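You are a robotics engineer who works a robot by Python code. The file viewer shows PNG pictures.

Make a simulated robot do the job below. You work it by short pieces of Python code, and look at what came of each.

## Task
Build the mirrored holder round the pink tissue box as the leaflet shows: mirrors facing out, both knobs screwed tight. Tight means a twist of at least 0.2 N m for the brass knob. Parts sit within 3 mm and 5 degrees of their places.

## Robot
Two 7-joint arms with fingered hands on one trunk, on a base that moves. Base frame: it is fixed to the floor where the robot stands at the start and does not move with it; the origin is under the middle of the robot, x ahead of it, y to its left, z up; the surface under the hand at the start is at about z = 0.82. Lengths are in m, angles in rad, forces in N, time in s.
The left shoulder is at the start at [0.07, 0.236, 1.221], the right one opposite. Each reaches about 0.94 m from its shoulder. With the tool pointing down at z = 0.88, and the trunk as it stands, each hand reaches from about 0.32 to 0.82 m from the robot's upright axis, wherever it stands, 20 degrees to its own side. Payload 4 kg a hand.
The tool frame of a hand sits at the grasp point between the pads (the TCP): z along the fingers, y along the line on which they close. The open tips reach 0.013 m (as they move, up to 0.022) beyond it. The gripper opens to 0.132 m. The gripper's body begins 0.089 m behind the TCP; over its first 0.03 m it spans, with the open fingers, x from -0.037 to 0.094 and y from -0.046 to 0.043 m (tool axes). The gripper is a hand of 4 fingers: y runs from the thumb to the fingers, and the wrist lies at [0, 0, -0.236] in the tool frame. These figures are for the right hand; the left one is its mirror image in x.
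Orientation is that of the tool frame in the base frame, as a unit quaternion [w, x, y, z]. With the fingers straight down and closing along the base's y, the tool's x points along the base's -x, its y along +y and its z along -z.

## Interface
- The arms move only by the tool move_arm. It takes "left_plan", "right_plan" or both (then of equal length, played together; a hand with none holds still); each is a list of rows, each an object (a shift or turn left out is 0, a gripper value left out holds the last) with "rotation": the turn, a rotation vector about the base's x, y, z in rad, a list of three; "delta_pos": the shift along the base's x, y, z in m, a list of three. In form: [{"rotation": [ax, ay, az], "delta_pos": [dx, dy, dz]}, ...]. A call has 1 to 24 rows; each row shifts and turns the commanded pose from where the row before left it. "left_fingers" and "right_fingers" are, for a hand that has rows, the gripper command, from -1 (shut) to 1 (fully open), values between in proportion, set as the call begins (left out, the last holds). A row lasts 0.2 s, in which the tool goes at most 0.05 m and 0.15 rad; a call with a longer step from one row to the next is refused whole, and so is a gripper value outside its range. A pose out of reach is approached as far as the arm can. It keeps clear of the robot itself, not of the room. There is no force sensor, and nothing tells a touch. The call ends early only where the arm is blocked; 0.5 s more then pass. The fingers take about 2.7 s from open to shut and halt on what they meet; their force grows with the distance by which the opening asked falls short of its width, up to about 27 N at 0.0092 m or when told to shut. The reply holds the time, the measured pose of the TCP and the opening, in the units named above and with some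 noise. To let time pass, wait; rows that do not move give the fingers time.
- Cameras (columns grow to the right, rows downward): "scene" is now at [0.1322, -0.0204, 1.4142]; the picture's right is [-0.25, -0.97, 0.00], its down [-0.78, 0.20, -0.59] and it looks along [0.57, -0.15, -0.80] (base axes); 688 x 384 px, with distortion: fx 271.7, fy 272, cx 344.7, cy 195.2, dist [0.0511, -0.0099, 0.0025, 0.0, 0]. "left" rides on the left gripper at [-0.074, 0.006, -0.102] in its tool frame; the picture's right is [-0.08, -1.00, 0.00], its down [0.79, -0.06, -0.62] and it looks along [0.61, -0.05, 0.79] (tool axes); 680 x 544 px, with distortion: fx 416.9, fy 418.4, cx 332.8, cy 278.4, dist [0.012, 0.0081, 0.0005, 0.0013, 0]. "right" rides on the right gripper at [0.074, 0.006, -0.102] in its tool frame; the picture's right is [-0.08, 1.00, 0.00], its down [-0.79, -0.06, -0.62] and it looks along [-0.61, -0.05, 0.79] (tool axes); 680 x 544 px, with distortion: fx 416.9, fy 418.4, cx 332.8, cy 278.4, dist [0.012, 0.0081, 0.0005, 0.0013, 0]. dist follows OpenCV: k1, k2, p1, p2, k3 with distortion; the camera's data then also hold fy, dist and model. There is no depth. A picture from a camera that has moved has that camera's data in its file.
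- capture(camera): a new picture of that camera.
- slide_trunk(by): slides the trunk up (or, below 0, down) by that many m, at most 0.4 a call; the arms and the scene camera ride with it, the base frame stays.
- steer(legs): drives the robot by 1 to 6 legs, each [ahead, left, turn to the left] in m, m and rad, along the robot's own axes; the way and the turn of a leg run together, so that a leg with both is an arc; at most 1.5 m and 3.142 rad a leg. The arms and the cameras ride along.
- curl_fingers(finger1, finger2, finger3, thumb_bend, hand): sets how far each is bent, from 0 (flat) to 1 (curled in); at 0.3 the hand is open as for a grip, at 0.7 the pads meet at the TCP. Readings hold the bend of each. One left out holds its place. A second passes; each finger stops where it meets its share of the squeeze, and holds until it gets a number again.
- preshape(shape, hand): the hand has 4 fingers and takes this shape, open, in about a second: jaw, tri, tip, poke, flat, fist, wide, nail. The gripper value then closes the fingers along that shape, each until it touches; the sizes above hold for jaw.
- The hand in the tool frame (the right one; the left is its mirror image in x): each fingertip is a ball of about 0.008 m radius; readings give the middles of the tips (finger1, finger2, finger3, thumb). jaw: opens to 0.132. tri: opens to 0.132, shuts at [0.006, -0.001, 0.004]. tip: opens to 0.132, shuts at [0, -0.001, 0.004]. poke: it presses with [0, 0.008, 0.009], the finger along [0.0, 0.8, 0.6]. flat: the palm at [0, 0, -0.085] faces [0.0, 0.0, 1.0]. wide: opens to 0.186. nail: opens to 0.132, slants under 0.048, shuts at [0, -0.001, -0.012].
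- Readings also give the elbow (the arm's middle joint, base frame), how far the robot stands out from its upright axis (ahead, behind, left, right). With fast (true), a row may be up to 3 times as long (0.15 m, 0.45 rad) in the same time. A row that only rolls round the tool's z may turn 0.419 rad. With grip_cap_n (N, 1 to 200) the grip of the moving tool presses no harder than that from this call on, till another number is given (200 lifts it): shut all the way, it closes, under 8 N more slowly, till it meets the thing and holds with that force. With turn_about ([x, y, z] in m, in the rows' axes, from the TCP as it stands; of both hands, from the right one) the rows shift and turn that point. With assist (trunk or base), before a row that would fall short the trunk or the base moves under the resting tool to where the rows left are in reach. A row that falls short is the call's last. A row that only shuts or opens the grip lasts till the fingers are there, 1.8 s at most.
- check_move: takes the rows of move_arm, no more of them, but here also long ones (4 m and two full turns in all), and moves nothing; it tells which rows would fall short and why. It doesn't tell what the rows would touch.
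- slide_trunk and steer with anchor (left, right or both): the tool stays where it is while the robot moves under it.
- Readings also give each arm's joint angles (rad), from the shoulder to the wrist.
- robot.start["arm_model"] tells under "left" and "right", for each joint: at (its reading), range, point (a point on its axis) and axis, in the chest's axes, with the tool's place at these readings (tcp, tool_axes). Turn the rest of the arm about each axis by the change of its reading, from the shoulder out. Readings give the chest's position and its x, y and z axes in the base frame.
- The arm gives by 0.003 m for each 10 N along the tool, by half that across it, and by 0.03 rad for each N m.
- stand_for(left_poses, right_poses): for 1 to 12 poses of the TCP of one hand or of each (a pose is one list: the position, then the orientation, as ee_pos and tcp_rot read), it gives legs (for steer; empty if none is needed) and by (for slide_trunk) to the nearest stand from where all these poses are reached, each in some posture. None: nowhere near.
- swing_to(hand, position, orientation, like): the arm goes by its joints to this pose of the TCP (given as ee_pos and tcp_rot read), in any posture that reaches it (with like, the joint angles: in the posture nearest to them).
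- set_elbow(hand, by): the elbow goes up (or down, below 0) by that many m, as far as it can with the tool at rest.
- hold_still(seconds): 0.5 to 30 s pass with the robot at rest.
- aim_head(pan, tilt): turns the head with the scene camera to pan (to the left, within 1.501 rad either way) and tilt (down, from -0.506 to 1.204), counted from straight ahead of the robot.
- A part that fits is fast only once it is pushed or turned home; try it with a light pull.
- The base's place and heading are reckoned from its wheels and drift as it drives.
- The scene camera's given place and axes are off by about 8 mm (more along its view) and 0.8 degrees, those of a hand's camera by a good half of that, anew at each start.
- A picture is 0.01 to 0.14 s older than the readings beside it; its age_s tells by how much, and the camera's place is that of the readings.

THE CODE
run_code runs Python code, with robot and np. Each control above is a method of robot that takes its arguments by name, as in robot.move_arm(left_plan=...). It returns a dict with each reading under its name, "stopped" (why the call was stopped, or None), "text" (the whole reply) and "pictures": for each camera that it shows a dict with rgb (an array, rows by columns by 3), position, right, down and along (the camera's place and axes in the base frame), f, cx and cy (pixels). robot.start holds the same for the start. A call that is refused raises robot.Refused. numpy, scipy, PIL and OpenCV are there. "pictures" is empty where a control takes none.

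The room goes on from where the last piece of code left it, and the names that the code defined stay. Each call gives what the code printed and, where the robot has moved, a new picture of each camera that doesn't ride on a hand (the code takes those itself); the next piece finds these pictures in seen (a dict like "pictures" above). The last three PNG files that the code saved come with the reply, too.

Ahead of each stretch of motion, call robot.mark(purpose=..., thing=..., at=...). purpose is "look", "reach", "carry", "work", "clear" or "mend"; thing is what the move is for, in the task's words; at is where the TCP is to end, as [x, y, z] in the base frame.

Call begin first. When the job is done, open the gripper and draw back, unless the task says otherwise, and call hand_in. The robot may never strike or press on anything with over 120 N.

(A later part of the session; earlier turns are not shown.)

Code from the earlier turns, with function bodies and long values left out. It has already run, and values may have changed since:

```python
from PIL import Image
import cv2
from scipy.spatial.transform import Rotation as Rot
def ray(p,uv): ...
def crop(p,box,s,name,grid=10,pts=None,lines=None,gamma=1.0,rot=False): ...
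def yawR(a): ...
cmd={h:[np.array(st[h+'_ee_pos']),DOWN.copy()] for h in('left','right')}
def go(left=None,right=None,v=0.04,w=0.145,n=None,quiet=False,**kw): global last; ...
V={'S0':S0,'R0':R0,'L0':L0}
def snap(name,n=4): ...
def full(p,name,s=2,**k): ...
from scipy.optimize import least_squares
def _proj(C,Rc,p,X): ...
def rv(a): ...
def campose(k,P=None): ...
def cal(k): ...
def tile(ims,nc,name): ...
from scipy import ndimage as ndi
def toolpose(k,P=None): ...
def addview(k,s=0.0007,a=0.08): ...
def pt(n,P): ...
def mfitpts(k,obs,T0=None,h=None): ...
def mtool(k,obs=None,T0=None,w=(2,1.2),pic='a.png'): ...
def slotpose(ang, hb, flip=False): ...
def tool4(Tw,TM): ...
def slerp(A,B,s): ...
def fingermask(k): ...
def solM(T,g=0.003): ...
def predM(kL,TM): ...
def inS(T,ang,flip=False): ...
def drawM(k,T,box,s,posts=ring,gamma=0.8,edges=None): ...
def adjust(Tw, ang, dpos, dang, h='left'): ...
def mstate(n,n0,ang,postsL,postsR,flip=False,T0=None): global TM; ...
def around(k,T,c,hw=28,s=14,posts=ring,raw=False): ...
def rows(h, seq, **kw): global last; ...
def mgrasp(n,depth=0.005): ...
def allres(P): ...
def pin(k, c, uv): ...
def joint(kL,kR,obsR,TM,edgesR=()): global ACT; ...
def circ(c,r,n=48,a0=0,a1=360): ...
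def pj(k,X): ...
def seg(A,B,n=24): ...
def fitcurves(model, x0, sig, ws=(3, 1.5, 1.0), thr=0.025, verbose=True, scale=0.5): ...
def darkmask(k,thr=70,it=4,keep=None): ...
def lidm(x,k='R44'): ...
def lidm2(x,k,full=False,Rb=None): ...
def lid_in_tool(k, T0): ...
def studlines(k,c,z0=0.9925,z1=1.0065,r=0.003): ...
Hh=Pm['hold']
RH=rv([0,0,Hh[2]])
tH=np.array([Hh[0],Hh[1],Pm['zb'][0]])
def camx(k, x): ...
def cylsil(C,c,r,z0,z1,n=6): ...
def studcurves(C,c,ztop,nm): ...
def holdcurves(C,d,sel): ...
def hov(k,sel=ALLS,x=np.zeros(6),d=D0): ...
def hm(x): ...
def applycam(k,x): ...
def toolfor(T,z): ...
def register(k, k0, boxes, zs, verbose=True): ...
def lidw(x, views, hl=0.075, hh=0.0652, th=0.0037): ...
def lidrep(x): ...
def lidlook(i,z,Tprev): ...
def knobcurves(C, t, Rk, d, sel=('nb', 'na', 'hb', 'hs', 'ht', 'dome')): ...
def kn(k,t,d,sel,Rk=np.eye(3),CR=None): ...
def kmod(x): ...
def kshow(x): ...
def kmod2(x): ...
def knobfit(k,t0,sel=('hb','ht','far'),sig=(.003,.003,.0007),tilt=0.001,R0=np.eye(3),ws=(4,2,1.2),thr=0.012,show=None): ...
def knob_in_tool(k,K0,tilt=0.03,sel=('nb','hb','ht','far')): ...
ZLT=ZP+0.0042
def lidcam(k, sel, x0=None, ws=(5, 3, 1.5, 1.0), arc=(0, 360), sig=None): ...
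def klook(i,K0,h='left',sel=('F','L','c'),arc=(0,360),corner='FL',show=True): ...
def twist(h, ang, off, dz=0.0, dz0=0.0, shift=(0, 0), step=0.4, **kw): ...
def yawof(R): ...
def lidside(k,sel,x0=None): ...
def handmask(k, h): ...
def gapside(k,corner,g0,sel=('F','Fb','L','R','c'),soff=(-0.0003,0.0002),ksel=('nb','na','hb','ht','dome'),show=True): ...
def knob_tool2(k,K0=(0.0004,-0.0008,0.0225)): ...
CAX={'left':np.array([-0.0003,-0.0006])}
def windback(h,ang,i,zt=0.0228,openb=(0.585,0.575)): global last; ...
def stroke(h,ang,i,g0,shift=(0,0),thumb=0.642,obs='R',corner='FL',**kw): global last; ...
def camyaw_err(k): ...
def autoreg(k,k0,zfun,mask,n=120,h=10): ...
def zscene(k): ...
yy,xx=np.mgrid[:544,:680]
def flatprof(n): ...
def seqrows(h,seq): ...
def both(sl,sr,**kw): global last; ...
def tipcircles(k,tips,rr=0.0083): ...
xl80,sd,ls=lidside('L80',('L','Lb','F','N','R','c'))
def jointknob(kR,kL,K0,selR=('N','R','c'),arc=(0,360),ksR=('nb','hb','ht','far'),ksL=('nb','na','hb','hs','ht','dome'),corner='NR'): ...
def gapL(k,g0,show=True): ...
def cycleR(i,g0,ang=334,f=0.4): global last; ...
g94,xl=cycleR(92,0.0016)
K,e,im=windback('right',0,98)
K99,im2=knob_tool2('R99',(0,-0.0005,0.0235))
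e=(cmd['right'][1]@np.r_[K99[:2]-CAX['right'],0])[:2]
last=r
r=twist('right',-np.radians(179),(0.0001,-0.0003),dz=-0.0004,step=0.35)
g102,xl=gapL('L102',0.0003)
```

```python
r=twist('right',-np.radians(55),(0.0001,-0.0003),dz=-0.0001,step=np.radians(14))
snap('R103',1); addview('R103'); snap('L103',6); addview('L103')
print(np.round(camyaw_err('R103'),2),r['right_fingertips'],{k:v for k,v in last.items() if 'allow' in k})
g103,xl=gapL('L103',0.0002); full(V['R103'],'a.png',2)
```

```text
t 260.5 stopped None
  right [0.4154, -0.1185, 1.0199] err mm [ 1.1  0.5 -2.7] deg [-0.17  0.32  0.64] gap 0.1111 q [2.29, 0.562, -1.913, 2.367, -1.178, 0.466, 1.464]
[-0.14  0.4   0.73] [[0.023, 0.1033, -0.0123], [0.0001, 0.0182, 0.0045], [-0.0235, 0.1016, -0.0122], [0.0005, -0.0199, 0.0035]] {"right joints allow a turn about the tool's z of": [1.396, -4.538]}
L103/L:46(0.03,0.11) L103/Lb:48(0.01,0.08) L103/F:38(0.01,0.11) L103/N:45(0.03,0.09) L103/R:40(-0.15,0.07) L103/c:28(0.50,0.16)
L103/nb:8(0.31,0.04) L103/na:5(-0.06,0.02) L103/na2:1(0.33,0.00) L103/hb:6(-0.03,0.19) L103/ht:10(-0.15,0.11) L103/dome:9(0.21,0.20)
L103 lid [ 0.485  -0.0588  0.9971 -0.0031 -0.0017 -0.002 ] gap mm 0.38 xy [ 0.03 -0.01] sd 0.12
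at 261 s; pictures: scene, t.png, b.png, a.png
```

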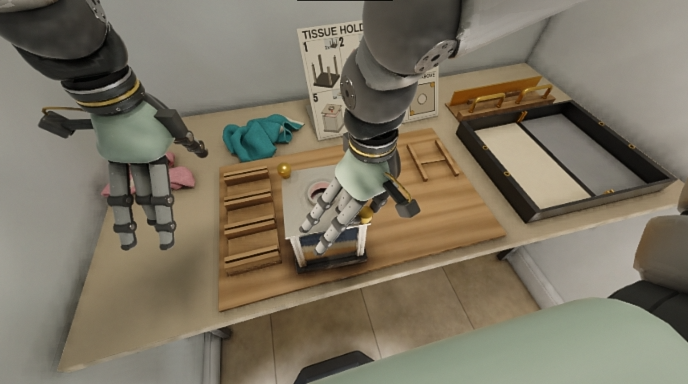

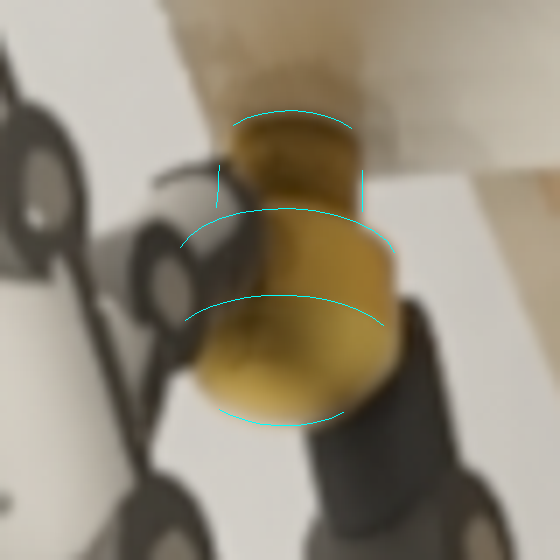

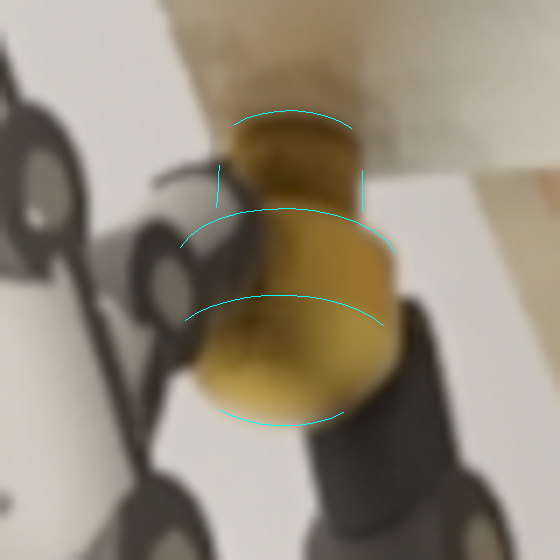

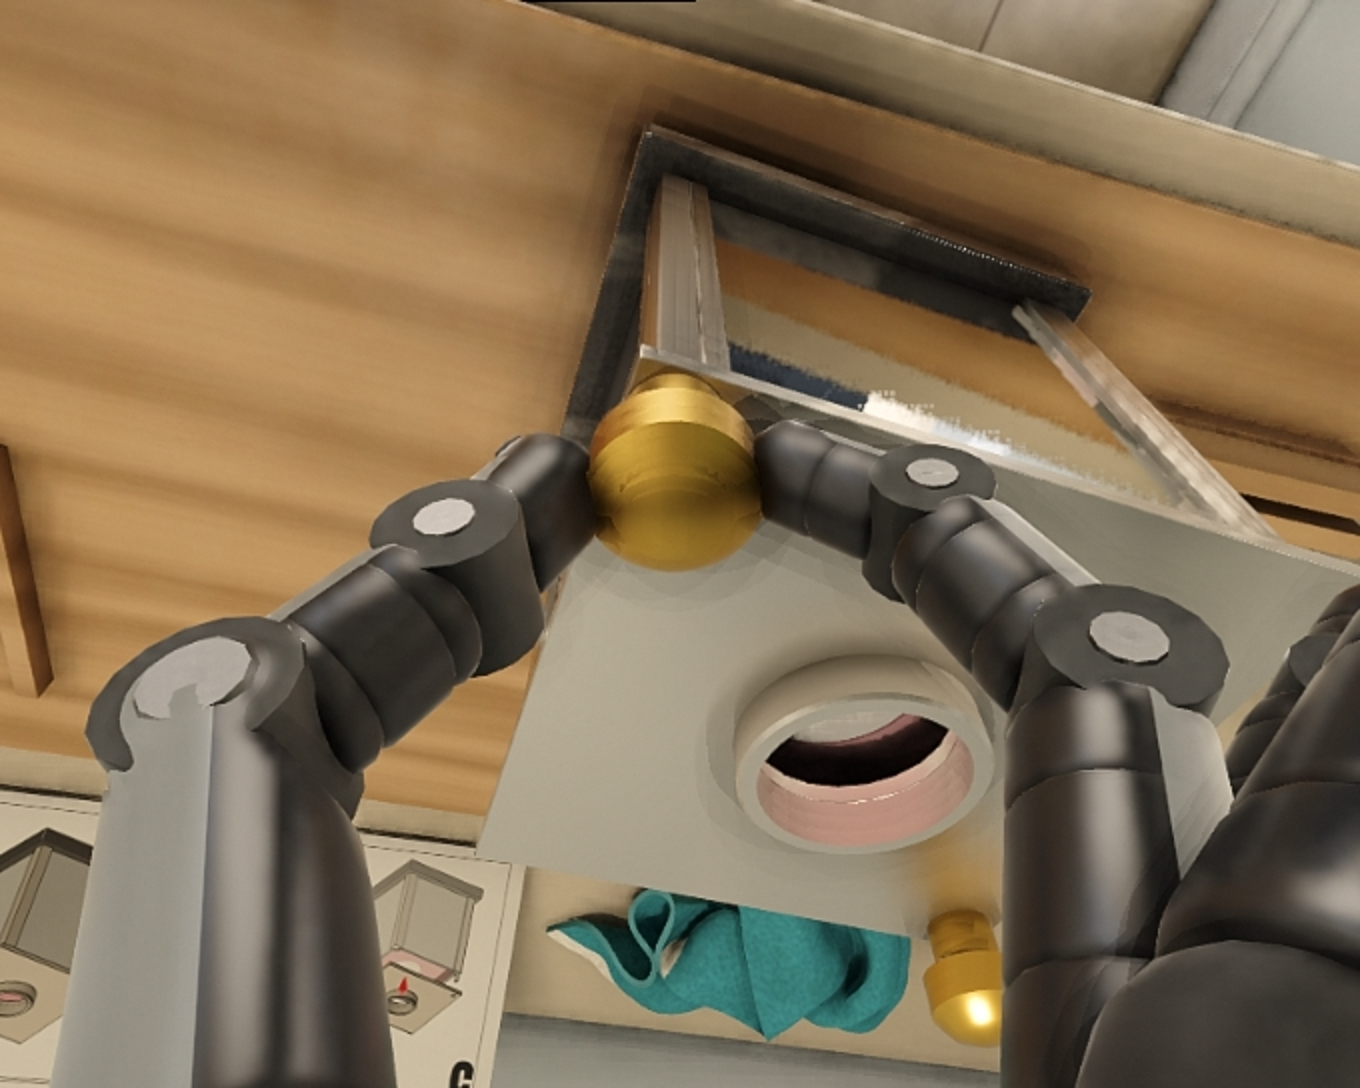

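```python
r=twist('right',-np.radians(30),(0.0001,-0.0003),step=np.radians(7.5))
snap('R104',1); addview('R104'); snap('R104b',4); addview('R104b')
print(r['clock'],np.round(camyaw_err('R104'),2),np.round(camyaw_err('R104b'),2),r['right_joint angles'])
r=robot.hold_still(seconds=0.6); last=r; snap('R105',4); addview('R105')
print(r['clock'],np.round(camyaw_err('R105'),2),r['right_joint angles'])
def denseyaw(k,k0,zfun_img,mask):
    # direct alignment of two pictures by the camera's 6 freedoms; depth from zfun_img (height map)
    g=lambda q:cv2.GaussianBlur(cv2.cvtColor(V[q]['rgb'],cv2.COLOR_RGB2GRAY).astype(np.float32),(0,0),1.0)
    a,b=g(k0),g(k); hp=lambda z:z-cv2.GaussianBlur(z,(0,0),5); a,b=hp(a),hp(b)
    gm=np.hypot(cv2.Sobel(a,cv2.CV_32F,1,0),cv2.Sobel(a,cv2.CV_32F,0,1))/8
    ok=(gm>1.5)&~mask&np.isfinite(zfun_img); ok[:10]=ok[-10:]=False; ok[:,:10]=ok[:,-10:]=False
    v,u=np.nonzero(ok); C0,R0=campose(k0); d=ray(cal(k0),np.c_[u,v]); X=C0+d*((zfun_img[v,u]-C0[2])/d[:,2])[:,None]; I=a[v,u]; off=np.c_[u,v]-_proj(C0,R0,V[k0],X)
    def f(x):
        q=_proj(C0+x[:3]*1e-3,rv(x[3:]*1e-3)@R0,V[k],X)+off; return np.r_[(ndi.map_coordinates(b,[q[:,1],q[:,0]],order=1)-I)/2.0,x[:3]/3]
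    s=least_squares(f,np.zeros(6),loss='soft_l1',diff_step=None,x_scale=1.0,jac=lambda x:np.stack([(f(x+e*0.1)-f(x-e*0.1))/0.2 for e in np.eye(6)],1))
    print(k0,'->',k,len(u),'px; shift mm',np.round(s.x[:3],2),'turn deg',np.round(np.degrees(s.x[3:]*1e-3),3),'rms',np.round(np.sqrt(np.mean(s.fun**2))*2,2),'of',np.round(I.std(),1))
    return s.x*1e-3,ok
def heightmap(k):
    p=cal(k); uv=np.c_[xx.ravel(),yy.ravel()]; d=ray(p,uv); C=p['position']; at=lambda z:C+d*((z-C[2])/d[:,2])[:,None]
    Z=np.full(len(d),0.828); q=at(0.828)
    Z[(q[:,0]<0.35)|(q[:,1]>0.56)]=np.nan
    Z[(q[:,0]<0.33)&(at(0.0)[:,0]<0.45)&(abs(at(0.0)[:,1])<0.5)]=0.1
    Z[(q[:,0]>0.82)&(q[:,1]<-0.1)&(q[:,1]>-0.5)]=0.88; Z[q[:,0]>1.0]=np.nan
    r_=at(0.852); Z[(r_[:,0]>0.43)&(r_[:,0]<0.73)&(r_[:,1]>0.04)&(r_[:,1]<0.17)]=0.852
    for z in np.linspace(0.835,1.0,12):
        h=(at(z)-tH)@RH; Z[np.maximum(abs(h[:,0]),abs(h[:,1]))<0.081]=np.nan
    h=(at(ZLT)-tH)@RH; m=np.maximum(abs(h[:,0]),abs(h[:,1])); Z[(m<0.078)&(m>0.068)]=ZLT
    return Z.reshape(544,680)
mk=darkmask('R104',thr=110,it=12)|(np.hypot(xx-337,yy-240)<65)
cv2.fillPoly(m8:=np.zeros((544,680),np.uint8),[np.array([[0,544],[30,330],[180,230],[260,205],[420,200],[510,220],[680,280],[680,544],[490,544],[490,370],[380,280],[280,300],[200,420],[200,544]])],1); mk=(m8>0)|(np.hypot(xx-337,yy-240)<65)
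Z=heightmap('R104')
for a_,b_ in(('R104b','R104'),('R105','R104')): x,ok=denseyaw(a_,b_,Z,mk)
im=V['R104']['rgb'].copy(); im[ok]=[0,255,255]; Image.fromarray(im).resize((1360,1088)).save('a.png')
```

```text
t 262.0 stopped None
  right [0.412, -0.1197, 1.0199] err mm [-2.4 -0.7 -2.7] deg [0.02 0.23 0.29] gap 0.1105 q [2.267, 0.572, -1.894, 2.375, -1.196, 0.454, 2.002]
262.0 [0.06 0.17 0.16] [0.06 0.17 0.16] [2.267, 0.572, -1.894, 2.375, -1.196, 0.454, 2.002]
262.6 [-0.    0.19  0.15] [2.267, 0.572, -1.894, 2.375, -1.196, 0.454, 2.002]
R104 -> R104b 37542 px; shift mm [-0.03 -0.05  0.02] turn deg [ 0.027 -0.005 -0.001] rms 1.59 of 18.0
R104 -> R105 37542 px; shift mm [ 0.03  0.23 -0.08] turn deg [-0.08   0.023 -0.011] rms 2.34 of 18.0
at 263 s; pictures: scene, a.png
```

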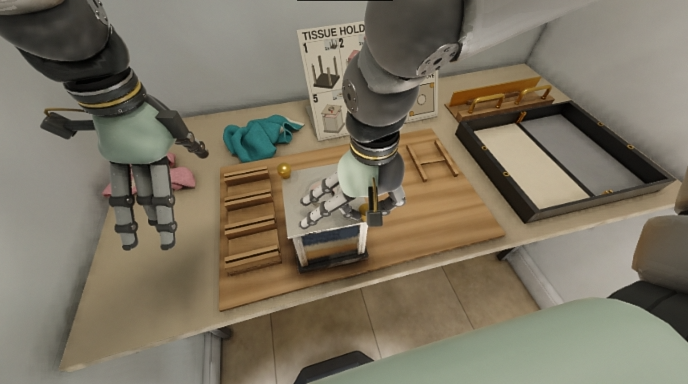

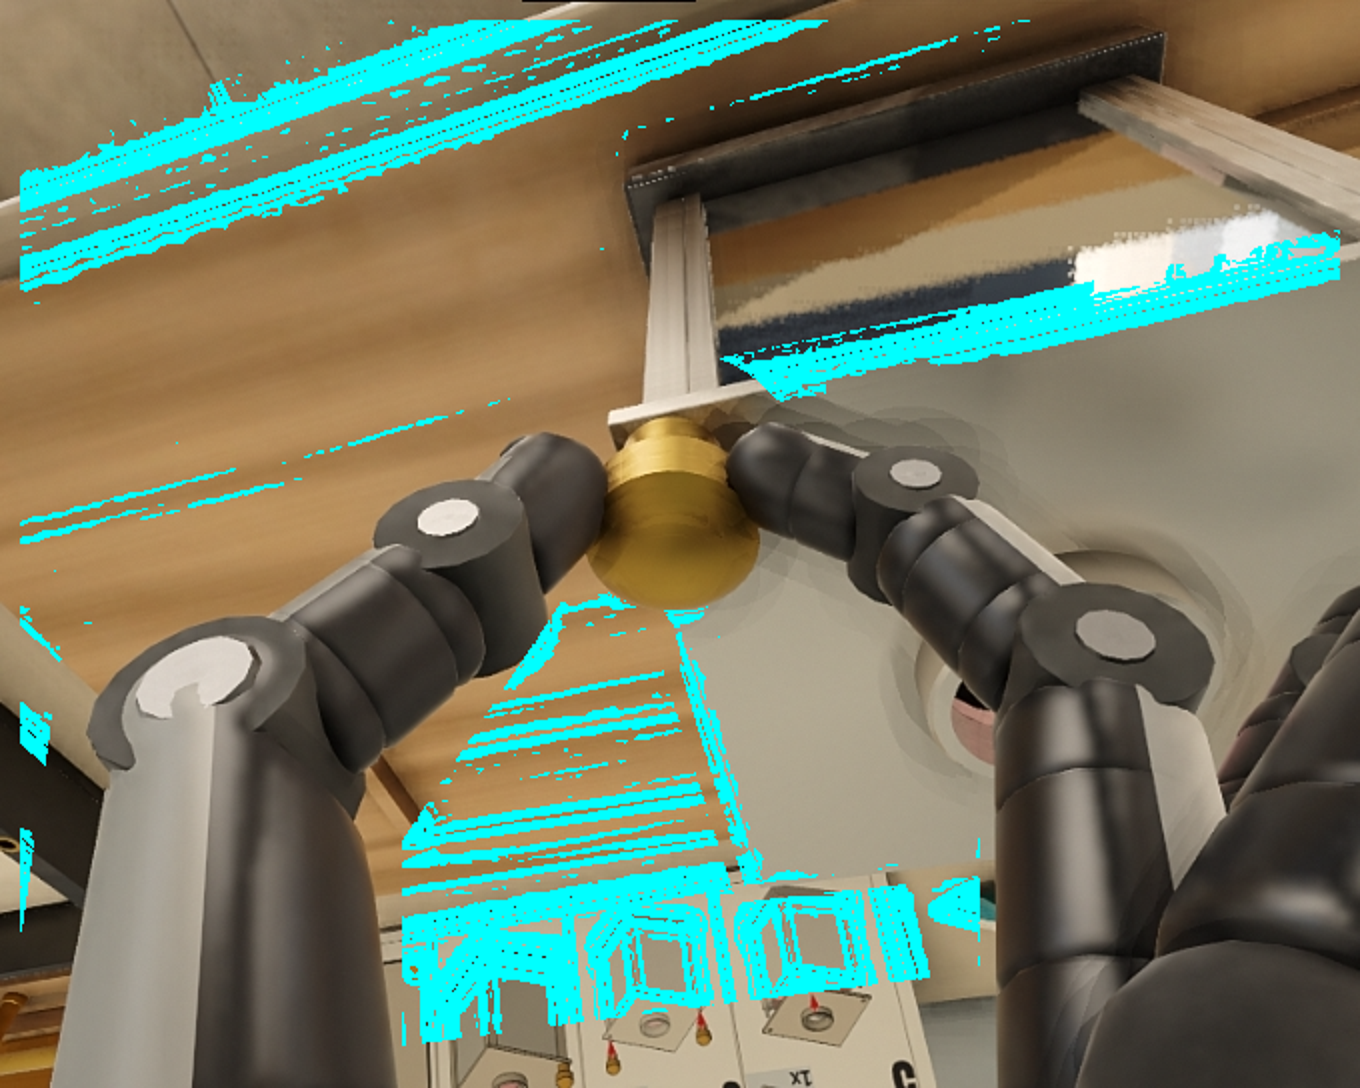

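```python
snap('L105',6); addview('L105'); snap('S105',6); addview('S105')
V['L105']['mask']=handmask('L105',None)
def lidside2(k,x0,sel=('L','Lb','F','N','R','c')):
    hl=0.075; E={'F':([hl,-hl,0],[hl,hl,0]),'L':([hl,hl,0],[-hl,hl,0]),'N':([-hl,-hl,0],[-hl,hl,0]),'R':([-hl,-hl,0],[hl,-hl,0])}
    def f(x):
        R=rv(x[3:6])@RH; return [(s,k,pj(k,x[:3]+(seg(*E[s[0]],50)-[0,0,0.0042*(len(s)>1)] if s[0] in E else circ((0,0,0.0129),0.0234,40))@R.T)) for s in sel]
    x,sd=fitcurves(f,x0,[.006,.006,.0005,.002,.002,.05],ws=(6,4,2.5,1.5,1.0)); return x,[m[2] for m in f(x)]
x,ls=lidside2('L105',xl,('L','F','N','R')); print(np.round(x,4),np.round(xl,4))
full(V['L105'],'a.png',2,lines=ls)
tile([crop(V[q],(230,190,500,500),2,'t.png',grid=0) for q in('L103','L105')],2,'b.png')
# the first knob: wrist spring-back, by direct alignment
mkL=darkmask('L78',thr=85,it=10)|darkmask('L79',thr=85,it=10)|(np.hypot(xx-347,yy-255)<62)
x_,ok=denseyaw('L79','L78',heightmap('L78'),mkL)
im=V['L78']['rgb'].copy(); im[ok]=[0,255,255]; Image.fromarray(im).save('c.png')
```

```text
L105/L:48(-0.03,0.09) L105/F:40(0.02,0.10) L105/N:47(-0.01,0.06) L105/R:43(-0.06,0.06)
[ 0.4875 -0.061   0.9972 -0.0036 -0.0018  0.0268] [ 0.485  -0.0588  0.9971 -0.0031 -0.0017 -0.002 ]
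L78 -> L79 10756 px; shift mm [0.   0.7  1.18] turn deg [ 0.005  0.058 -0.361] rms 4.94 of 12.4
at 263 s; pictures: t.png, b.png, c.png
```

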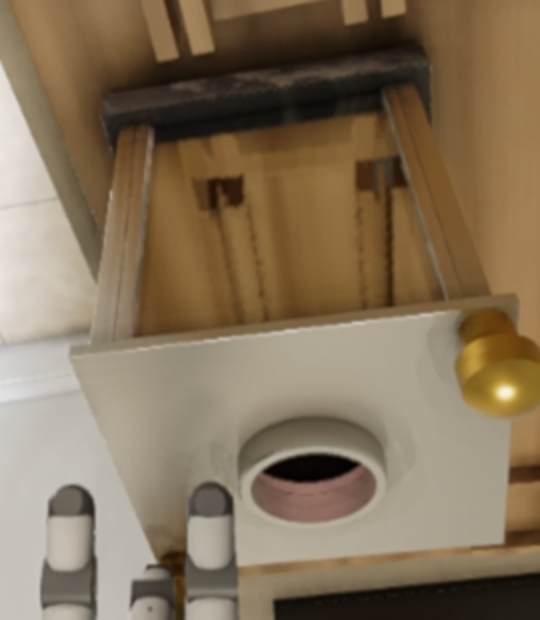

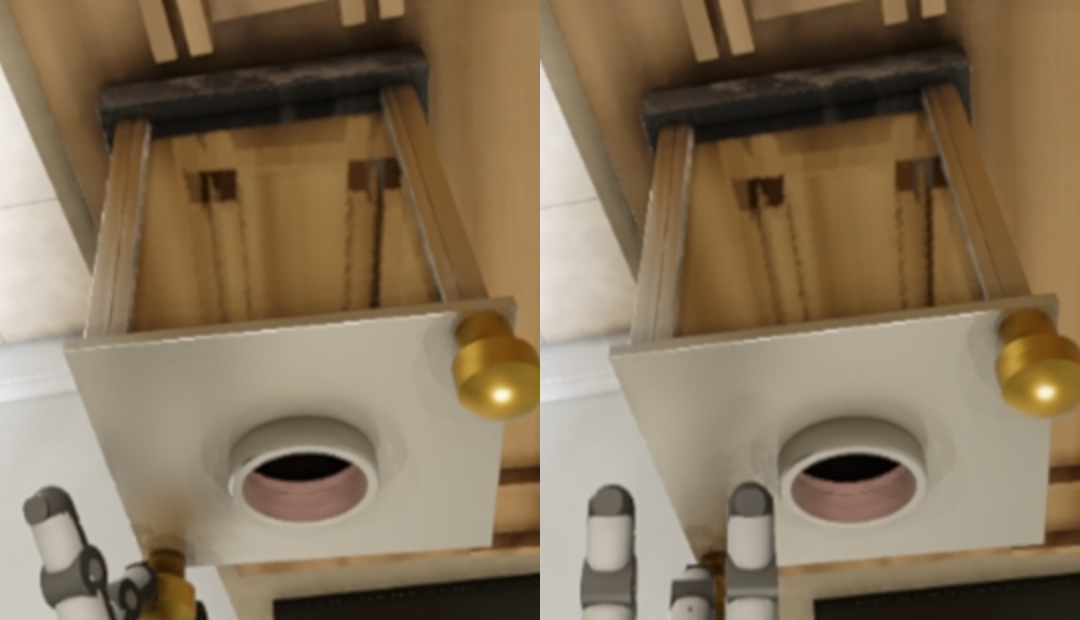

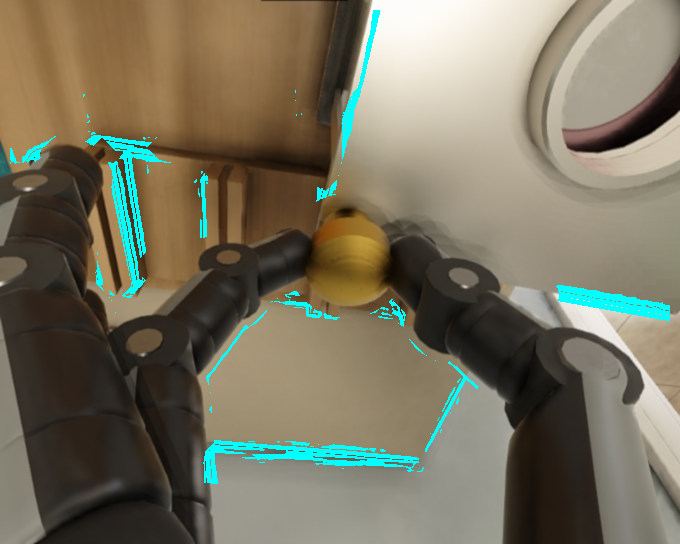

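```python
def fingermask(k):
    h=V[k]['cam']; m8=np.zeros((544,680),np.uint8)
    P=np.array([[0,544],[30,330],[180,230],[255,205],[300,175],[375,175],[420,200],[510,212],[680,270],[680,544],[490,544],[490,370],[380,292],[280,305],[200,420],[200,544]])
    if h=='left': P=np.array([[0,140],[90,140],[100,300],[190,235],[290,218],[310,190],[385,190],[440,222],[510,260],[660,340],[680,544],[505,544],[500,420],[410,350],[385,312],[300,312],[210,380],[215,544],[0,544]])
    cv2.fillPoly(m8,[P],1); return m8>0
def lagview(k,x0=None):
    V[k]['mask']=fingermask(k); hl=0.075; C,R=campose(k); c=(C-tH)@RH
    E={'F':([hl,-hl,0],[hl,hl,0]),'L':([hl,hl,0],[-hl,hl,0]),'N':([-hl,-hl,0],[-hl,hl,0]),'R':([-hl,-hl,0],[hl,-hl,0])}
    def f(x):
        Rr=rv(x[3:6])@RH; o=[]
        for s in E:
            X=x[:3]+seg(*E[s],70)@Rr.T
            if ((X-C)@R[:,2]).min()>0.03: o.append((s,k,pj(k,X)))
        X=x[:3]+circ((0,0,0.0129),0.0234,48)@Rr.T; o.append(('c',k,pj(k,X))); return o
    x,sd=fitcurves(f,np.r_[Hh[0],Hh[1],ZLT,0,0,0] if x0 is None else x0,[.002,.002,.001,.002,.002,.01],ws=(4,2.5,1.5,1.0),verbose=False); del V[k]['mask']
    tp,Rp=toolpose(k); e=np.degrees(Rot.from_matrix(Rp@V[k]['cmd'][V[k]['cam']][1].T).as_rotvec())[2]
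    return e-np.degrees(x[5]),np.degrees(sd[5]),e,x,[m[2] for m in f(x)]
ims=[]
for k in('R88','R89','R91','R92','R94','R95','R97','R98','R99','R100','R101','R102','R103','L62','L63','L66','L67','L69','L70','L72','L73','L75','L76','L77','L78','L79'):
    lag,sd,e,x,ls=lagview(k); print(k,'yaw',round(yawof(V[k]['cmd'][V[k]['cam']][1])),'lag by lid %.2f +-%.2f'%(lag,sd),' by readings %.2f'%e)
    if k in('R102','R103','L77','L78'): ims.append(full(V[k],'t.png',1,lines=ls))
tile(ims,2,'a.png')
```

```text
R88 yaw -64 lag by lid 0.56 +-0.17  by readings -0.11
R89 yaw -64 lag by lid 0.40 +-0.19  by readings 0.01
R91 yaw -64 lag by lid 0.26 +-0.19  by readings -0.18
R92 yaw -64 lag by lid 0.48 +-0.18  by readings 0.01
R94 yaw -64 lag by lid 0.57 +-0.19  by readings 0.11
R95 yaw -64 lag by lid 0.53 +-0.17  by readings 0.11
R97 yaw -64 lag by lid 0.47 +-0.19  by readings 0.11
R98 yaw -64 lag by lid 0.64 +-0.18  by readings 0.28
R99 yaw -108 lag by lid 0.66 +-0.15  by readings 0.19
R100 yaw -108 lag by lid 0.34 +-0.16  by readings -0.15
R101 yaw -108 lag by lid 0.46 +-0.14  by readings -0.15
R102 yaw 73 lag by lid 0.15 +-0.08  by readings -0.12
R103 yaw 18 lag by lid 0.70 +-0.16  by readings 0.69
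L62 yaw -66 lag by lid -0.11 +-0.15  by readings -0.05
L63 yaw -66 lag by lid -0.05 +-0.15  by readings 0.05
L66 yaw -76 lag by lid 0.01 +-0.16  by readings 0.17
L67 yaw -76 lag by lid 0.10 +-0.16  by readings 0.25
L69 yaw -82 lag by lid -0.08 +-0.07  by readings -0.16
L70 yaw -82 lag by lid 0.11 +-0.07  by readings 0.11
L72 yaw -82 lag by lid 0.25 +-0.07  by readings 0.08
L73 yaw -82 lag by lid 0.02 +-0.07  by readings 0.08
L75 yaw -42 lag by lid 0.00 +-0.09  by readings 0.09
L76 yaw -42 lag by lid 0.24 +-0.09  by readings 0.19
L77 yaw -60 lag by lid 0.61 +-0.16  by readings 0.59
L78 yaw -86 lag by lid 0.78 +-0.17  by readings 0.52
L79 yaw -86 lag by lid 0.19 +-0.19  by readings 0.08
at 263 s; pictures: t.png, a.png
```

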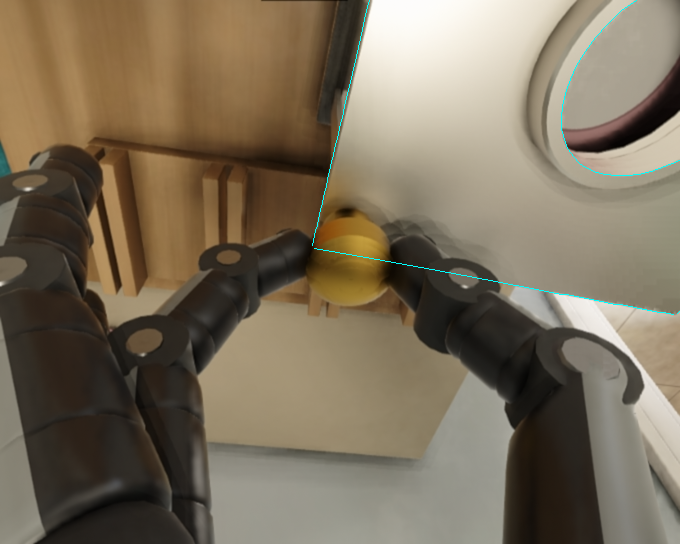

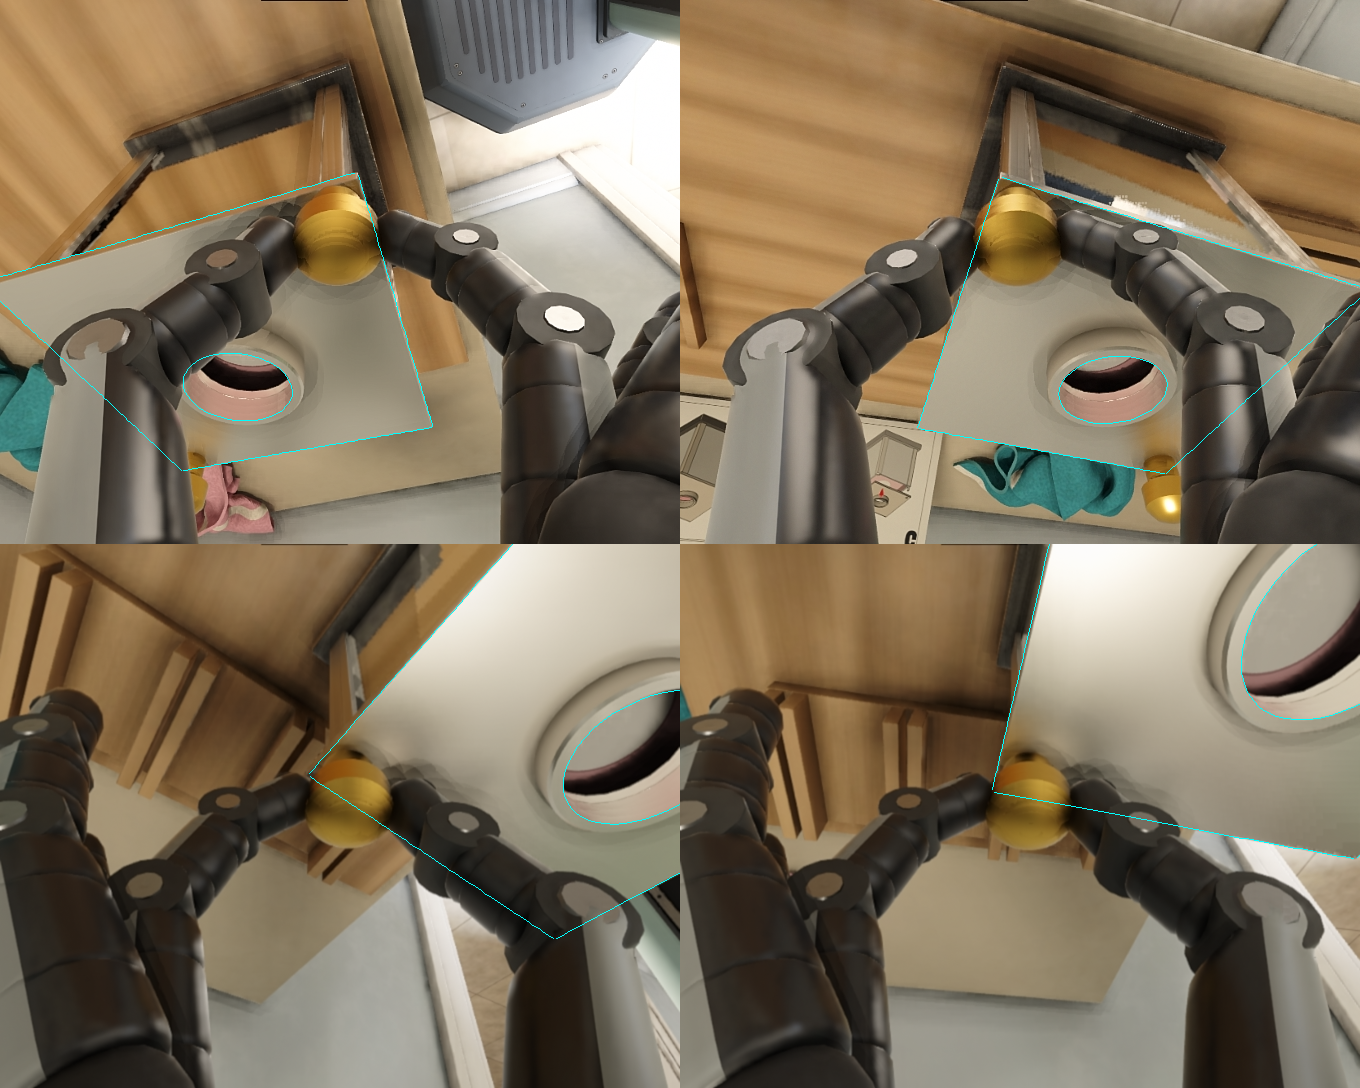

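```python
robot.mark(purpose='mend',thing='brass knob',at=[0.42,-0.123,1.021])
r=robot.curl_fingers(finger2=0.575,thumb_bend=0.565,hand='right'); last=r; print(r['clock'],r['right_bend'],r['right_fingertips'])
snap('R106',4); addview('R106'); snap('L106',4); addview('L106')
x_,ok=denseyaw('R106','R105',Z,mk)
best=None
tp,Rp=toolpose('R106')
u,v=337,262; crop(V['R106'],(240,170,440,330),6,'a.png',grid=10)
K106,im=knob_tool2('R106',(-0.006,-0.001,0.0225)); im.save('b.png')
print(cmd['right'][1]@K106*1000, yawof(cmd['right'][1]))
```

```text
263.8 [0.01, 0.57, 0.0, 0.56] [[0.023, 0.1033, -0.0123], [-0.0003, 0.0295, 0.0051], [-0.0231, 0.1026, -0.0114], [0.0005, -0.0329, 0.0027]]
R105 -> R106 40384 px; shift mm [-6.05  1.51  4.68] turn deg [ 0.346 -0.45   0.092] rms 15.64 of 19.2
R106 score 16 foot in tool [-6.25 -3.01 23.2 ]
[  5.4903  -4.2409 -23.1969] -12.000000000000007
at 264 s; pictures: scene, a.png, t.png, b.png
```

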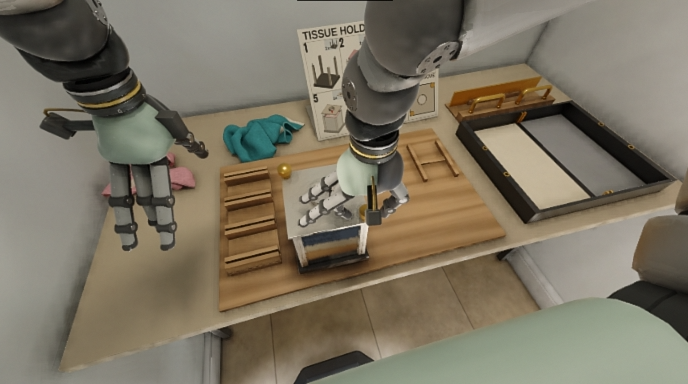

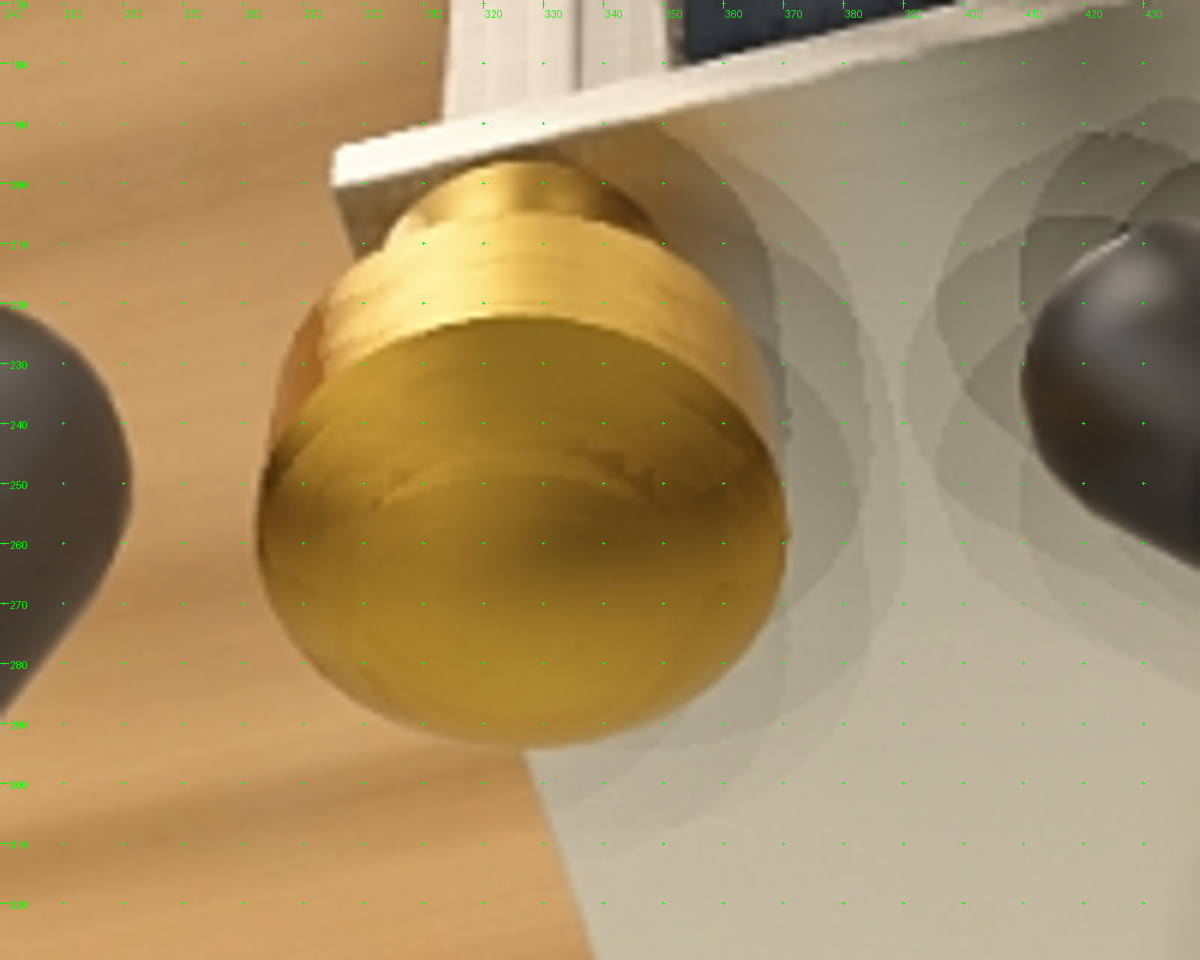

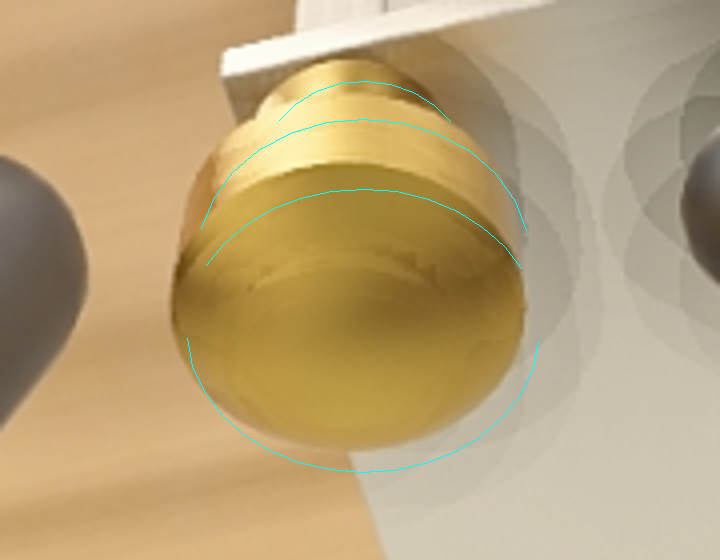

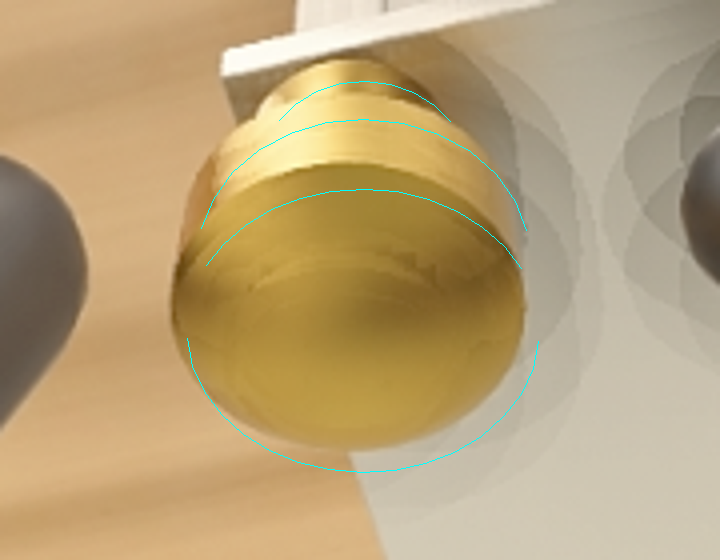

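```python
K106,im=knob_tool2('R106',(-0.0038,-0.004,0.0232)); im.save('b.png')
e=(cmd['right'][1]@np.r_[K106[:2]-np.array([0.0001,-0.0006]),0])[:2]; print(e*1000)
p0,R0_=cmd['right']; tgt=p0+np.r_[e,0.0232-K106[2]]
r=go(right=(tgt,yawR(36)),w=0.146)
snap('R107',4); addview('R107'); K107,im=knob_tool2('R107',(0,-0.0005,0.0232)); im.save('a.png'); full(V['R107'],'c.png',1)
```

```text
R106 score 49 foot in tool [-4.3  -4.01 23.65]
[ 3.5999 -4.2497]
t 265.8 stopped None
  right [0.4181, -0.1241, 1.0201] err mm [ 0.1 -0.8 -2.1] deg [0.22 0.07 0.  ] gap 0.1236 q [2.302, 0.574, -1.939, 2.368, -1.168, 0.456, 1.147]
R107 score 41 foot in tool [-1.03 -0.21 23.08]
at 266 s; pictures: scene, t.png, a.png, c.png
```

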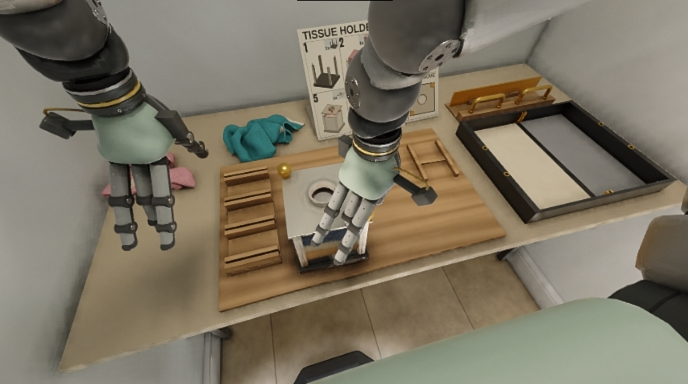

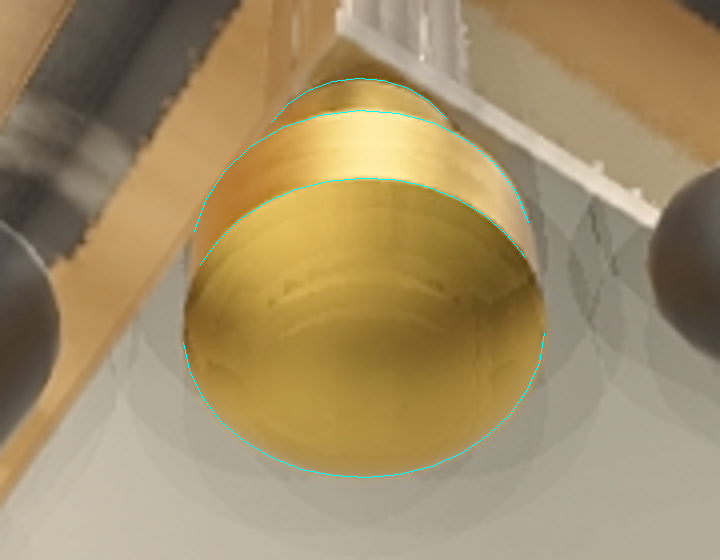

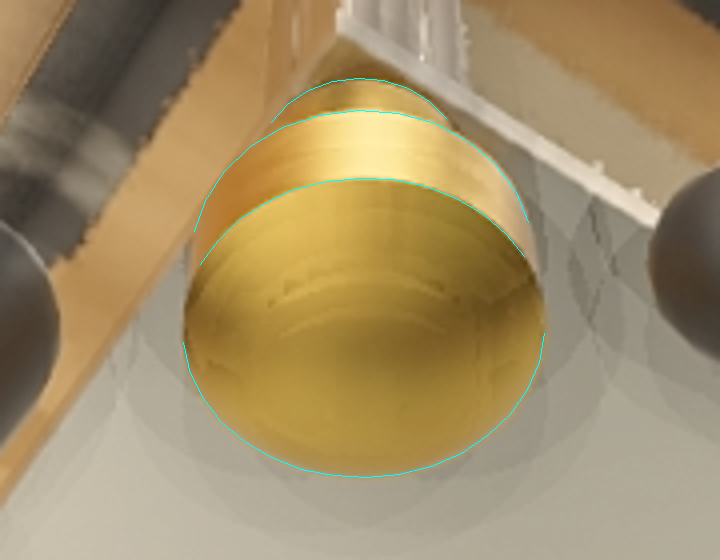

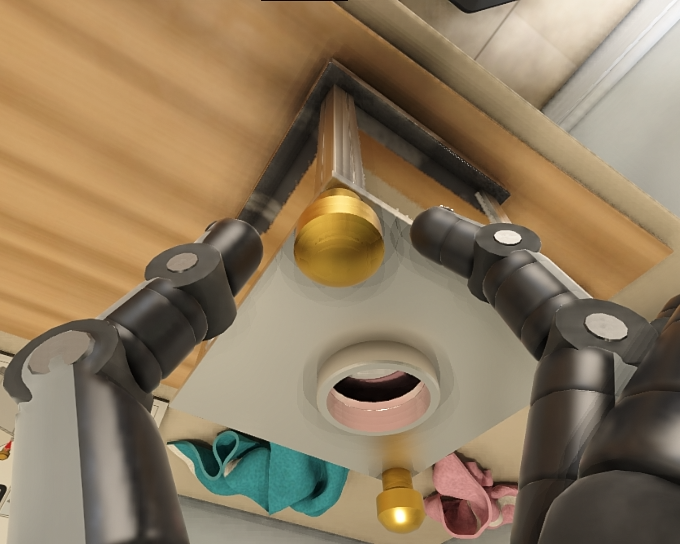

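```python
p0,R0_=cmd['right']; p1=p0+R0_@[-0.0017,0.0003,0]
r=rows('right',[(p1,R0_)]*7,right_fingers=-1,grip_cap_n=200); print(r['right_shape'],r['right_fingertips'])
snap('R108',6); addview('R108'); K108,im=knob_tool2('R108',(0.0005,-0.0006,0.0228)); ims=[im]
assert abs(K108[0]-0.0005)<0.0015
robot.mark(purpose='work',thing='brass knob',at=p1.tolist())
r=twist('right',-np.radians(12),(0.0,-0.0004),step=np.radians(4))
snap('R109',6); addview('R109'); K109,im=knob_tool2('R109',K108); ims.append(im)
print(np.round(camyaw_err('R108'),2),np.round(camyaw_err('R109'),2),r['right_fingertips'])
tile(ims,2,'a.png'); full(V['R109'],'b.png',2)
```

```text
t 267.7 stopped None
  right [0.4198, -0.1227, 1.0215] err mm [ 0.6 -0.7 -0.7] deg [ 0.18  0.18 -0.25] gap 0.0216 q [2.3, 0.572, -1.937, 2.361, -1.168, 0.456, 1.147]
tip [[0.0227, 0.0908, -0.0025], [-0.0006, 0.0181, 0.0047], [-0.023, 0.0894, -0.0022], [-0.0001, -0.0205, 0.0027]]
R108 score 36 foot in tool [ 0.9  -0.59 23.72]
t 268.8 stopped None
  right [0.4214, -0.121, 1.0211] err mm [ 2.1  1.  -1.1] deg [0.15 0.38 0.82] gap 0.0215 q [2.286, 0.571, -1.923, 2.354, -1.183, 0.457, 1.335]
R109 score 40 foot in tool [ 2.45 -0.86 23.79]
[ 0.16  0.01 -0.21] [0.04 0.27 0.67] [[0.0232, 0.0813, 0.0026], [0.0005, 0.0172, 0.005], [-0.0221, 0.078, 0.0027], [-0.0001, -0.0205, 0.0027]]
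at 269 s; pictures: scene, t.png, a.png, b.png
```

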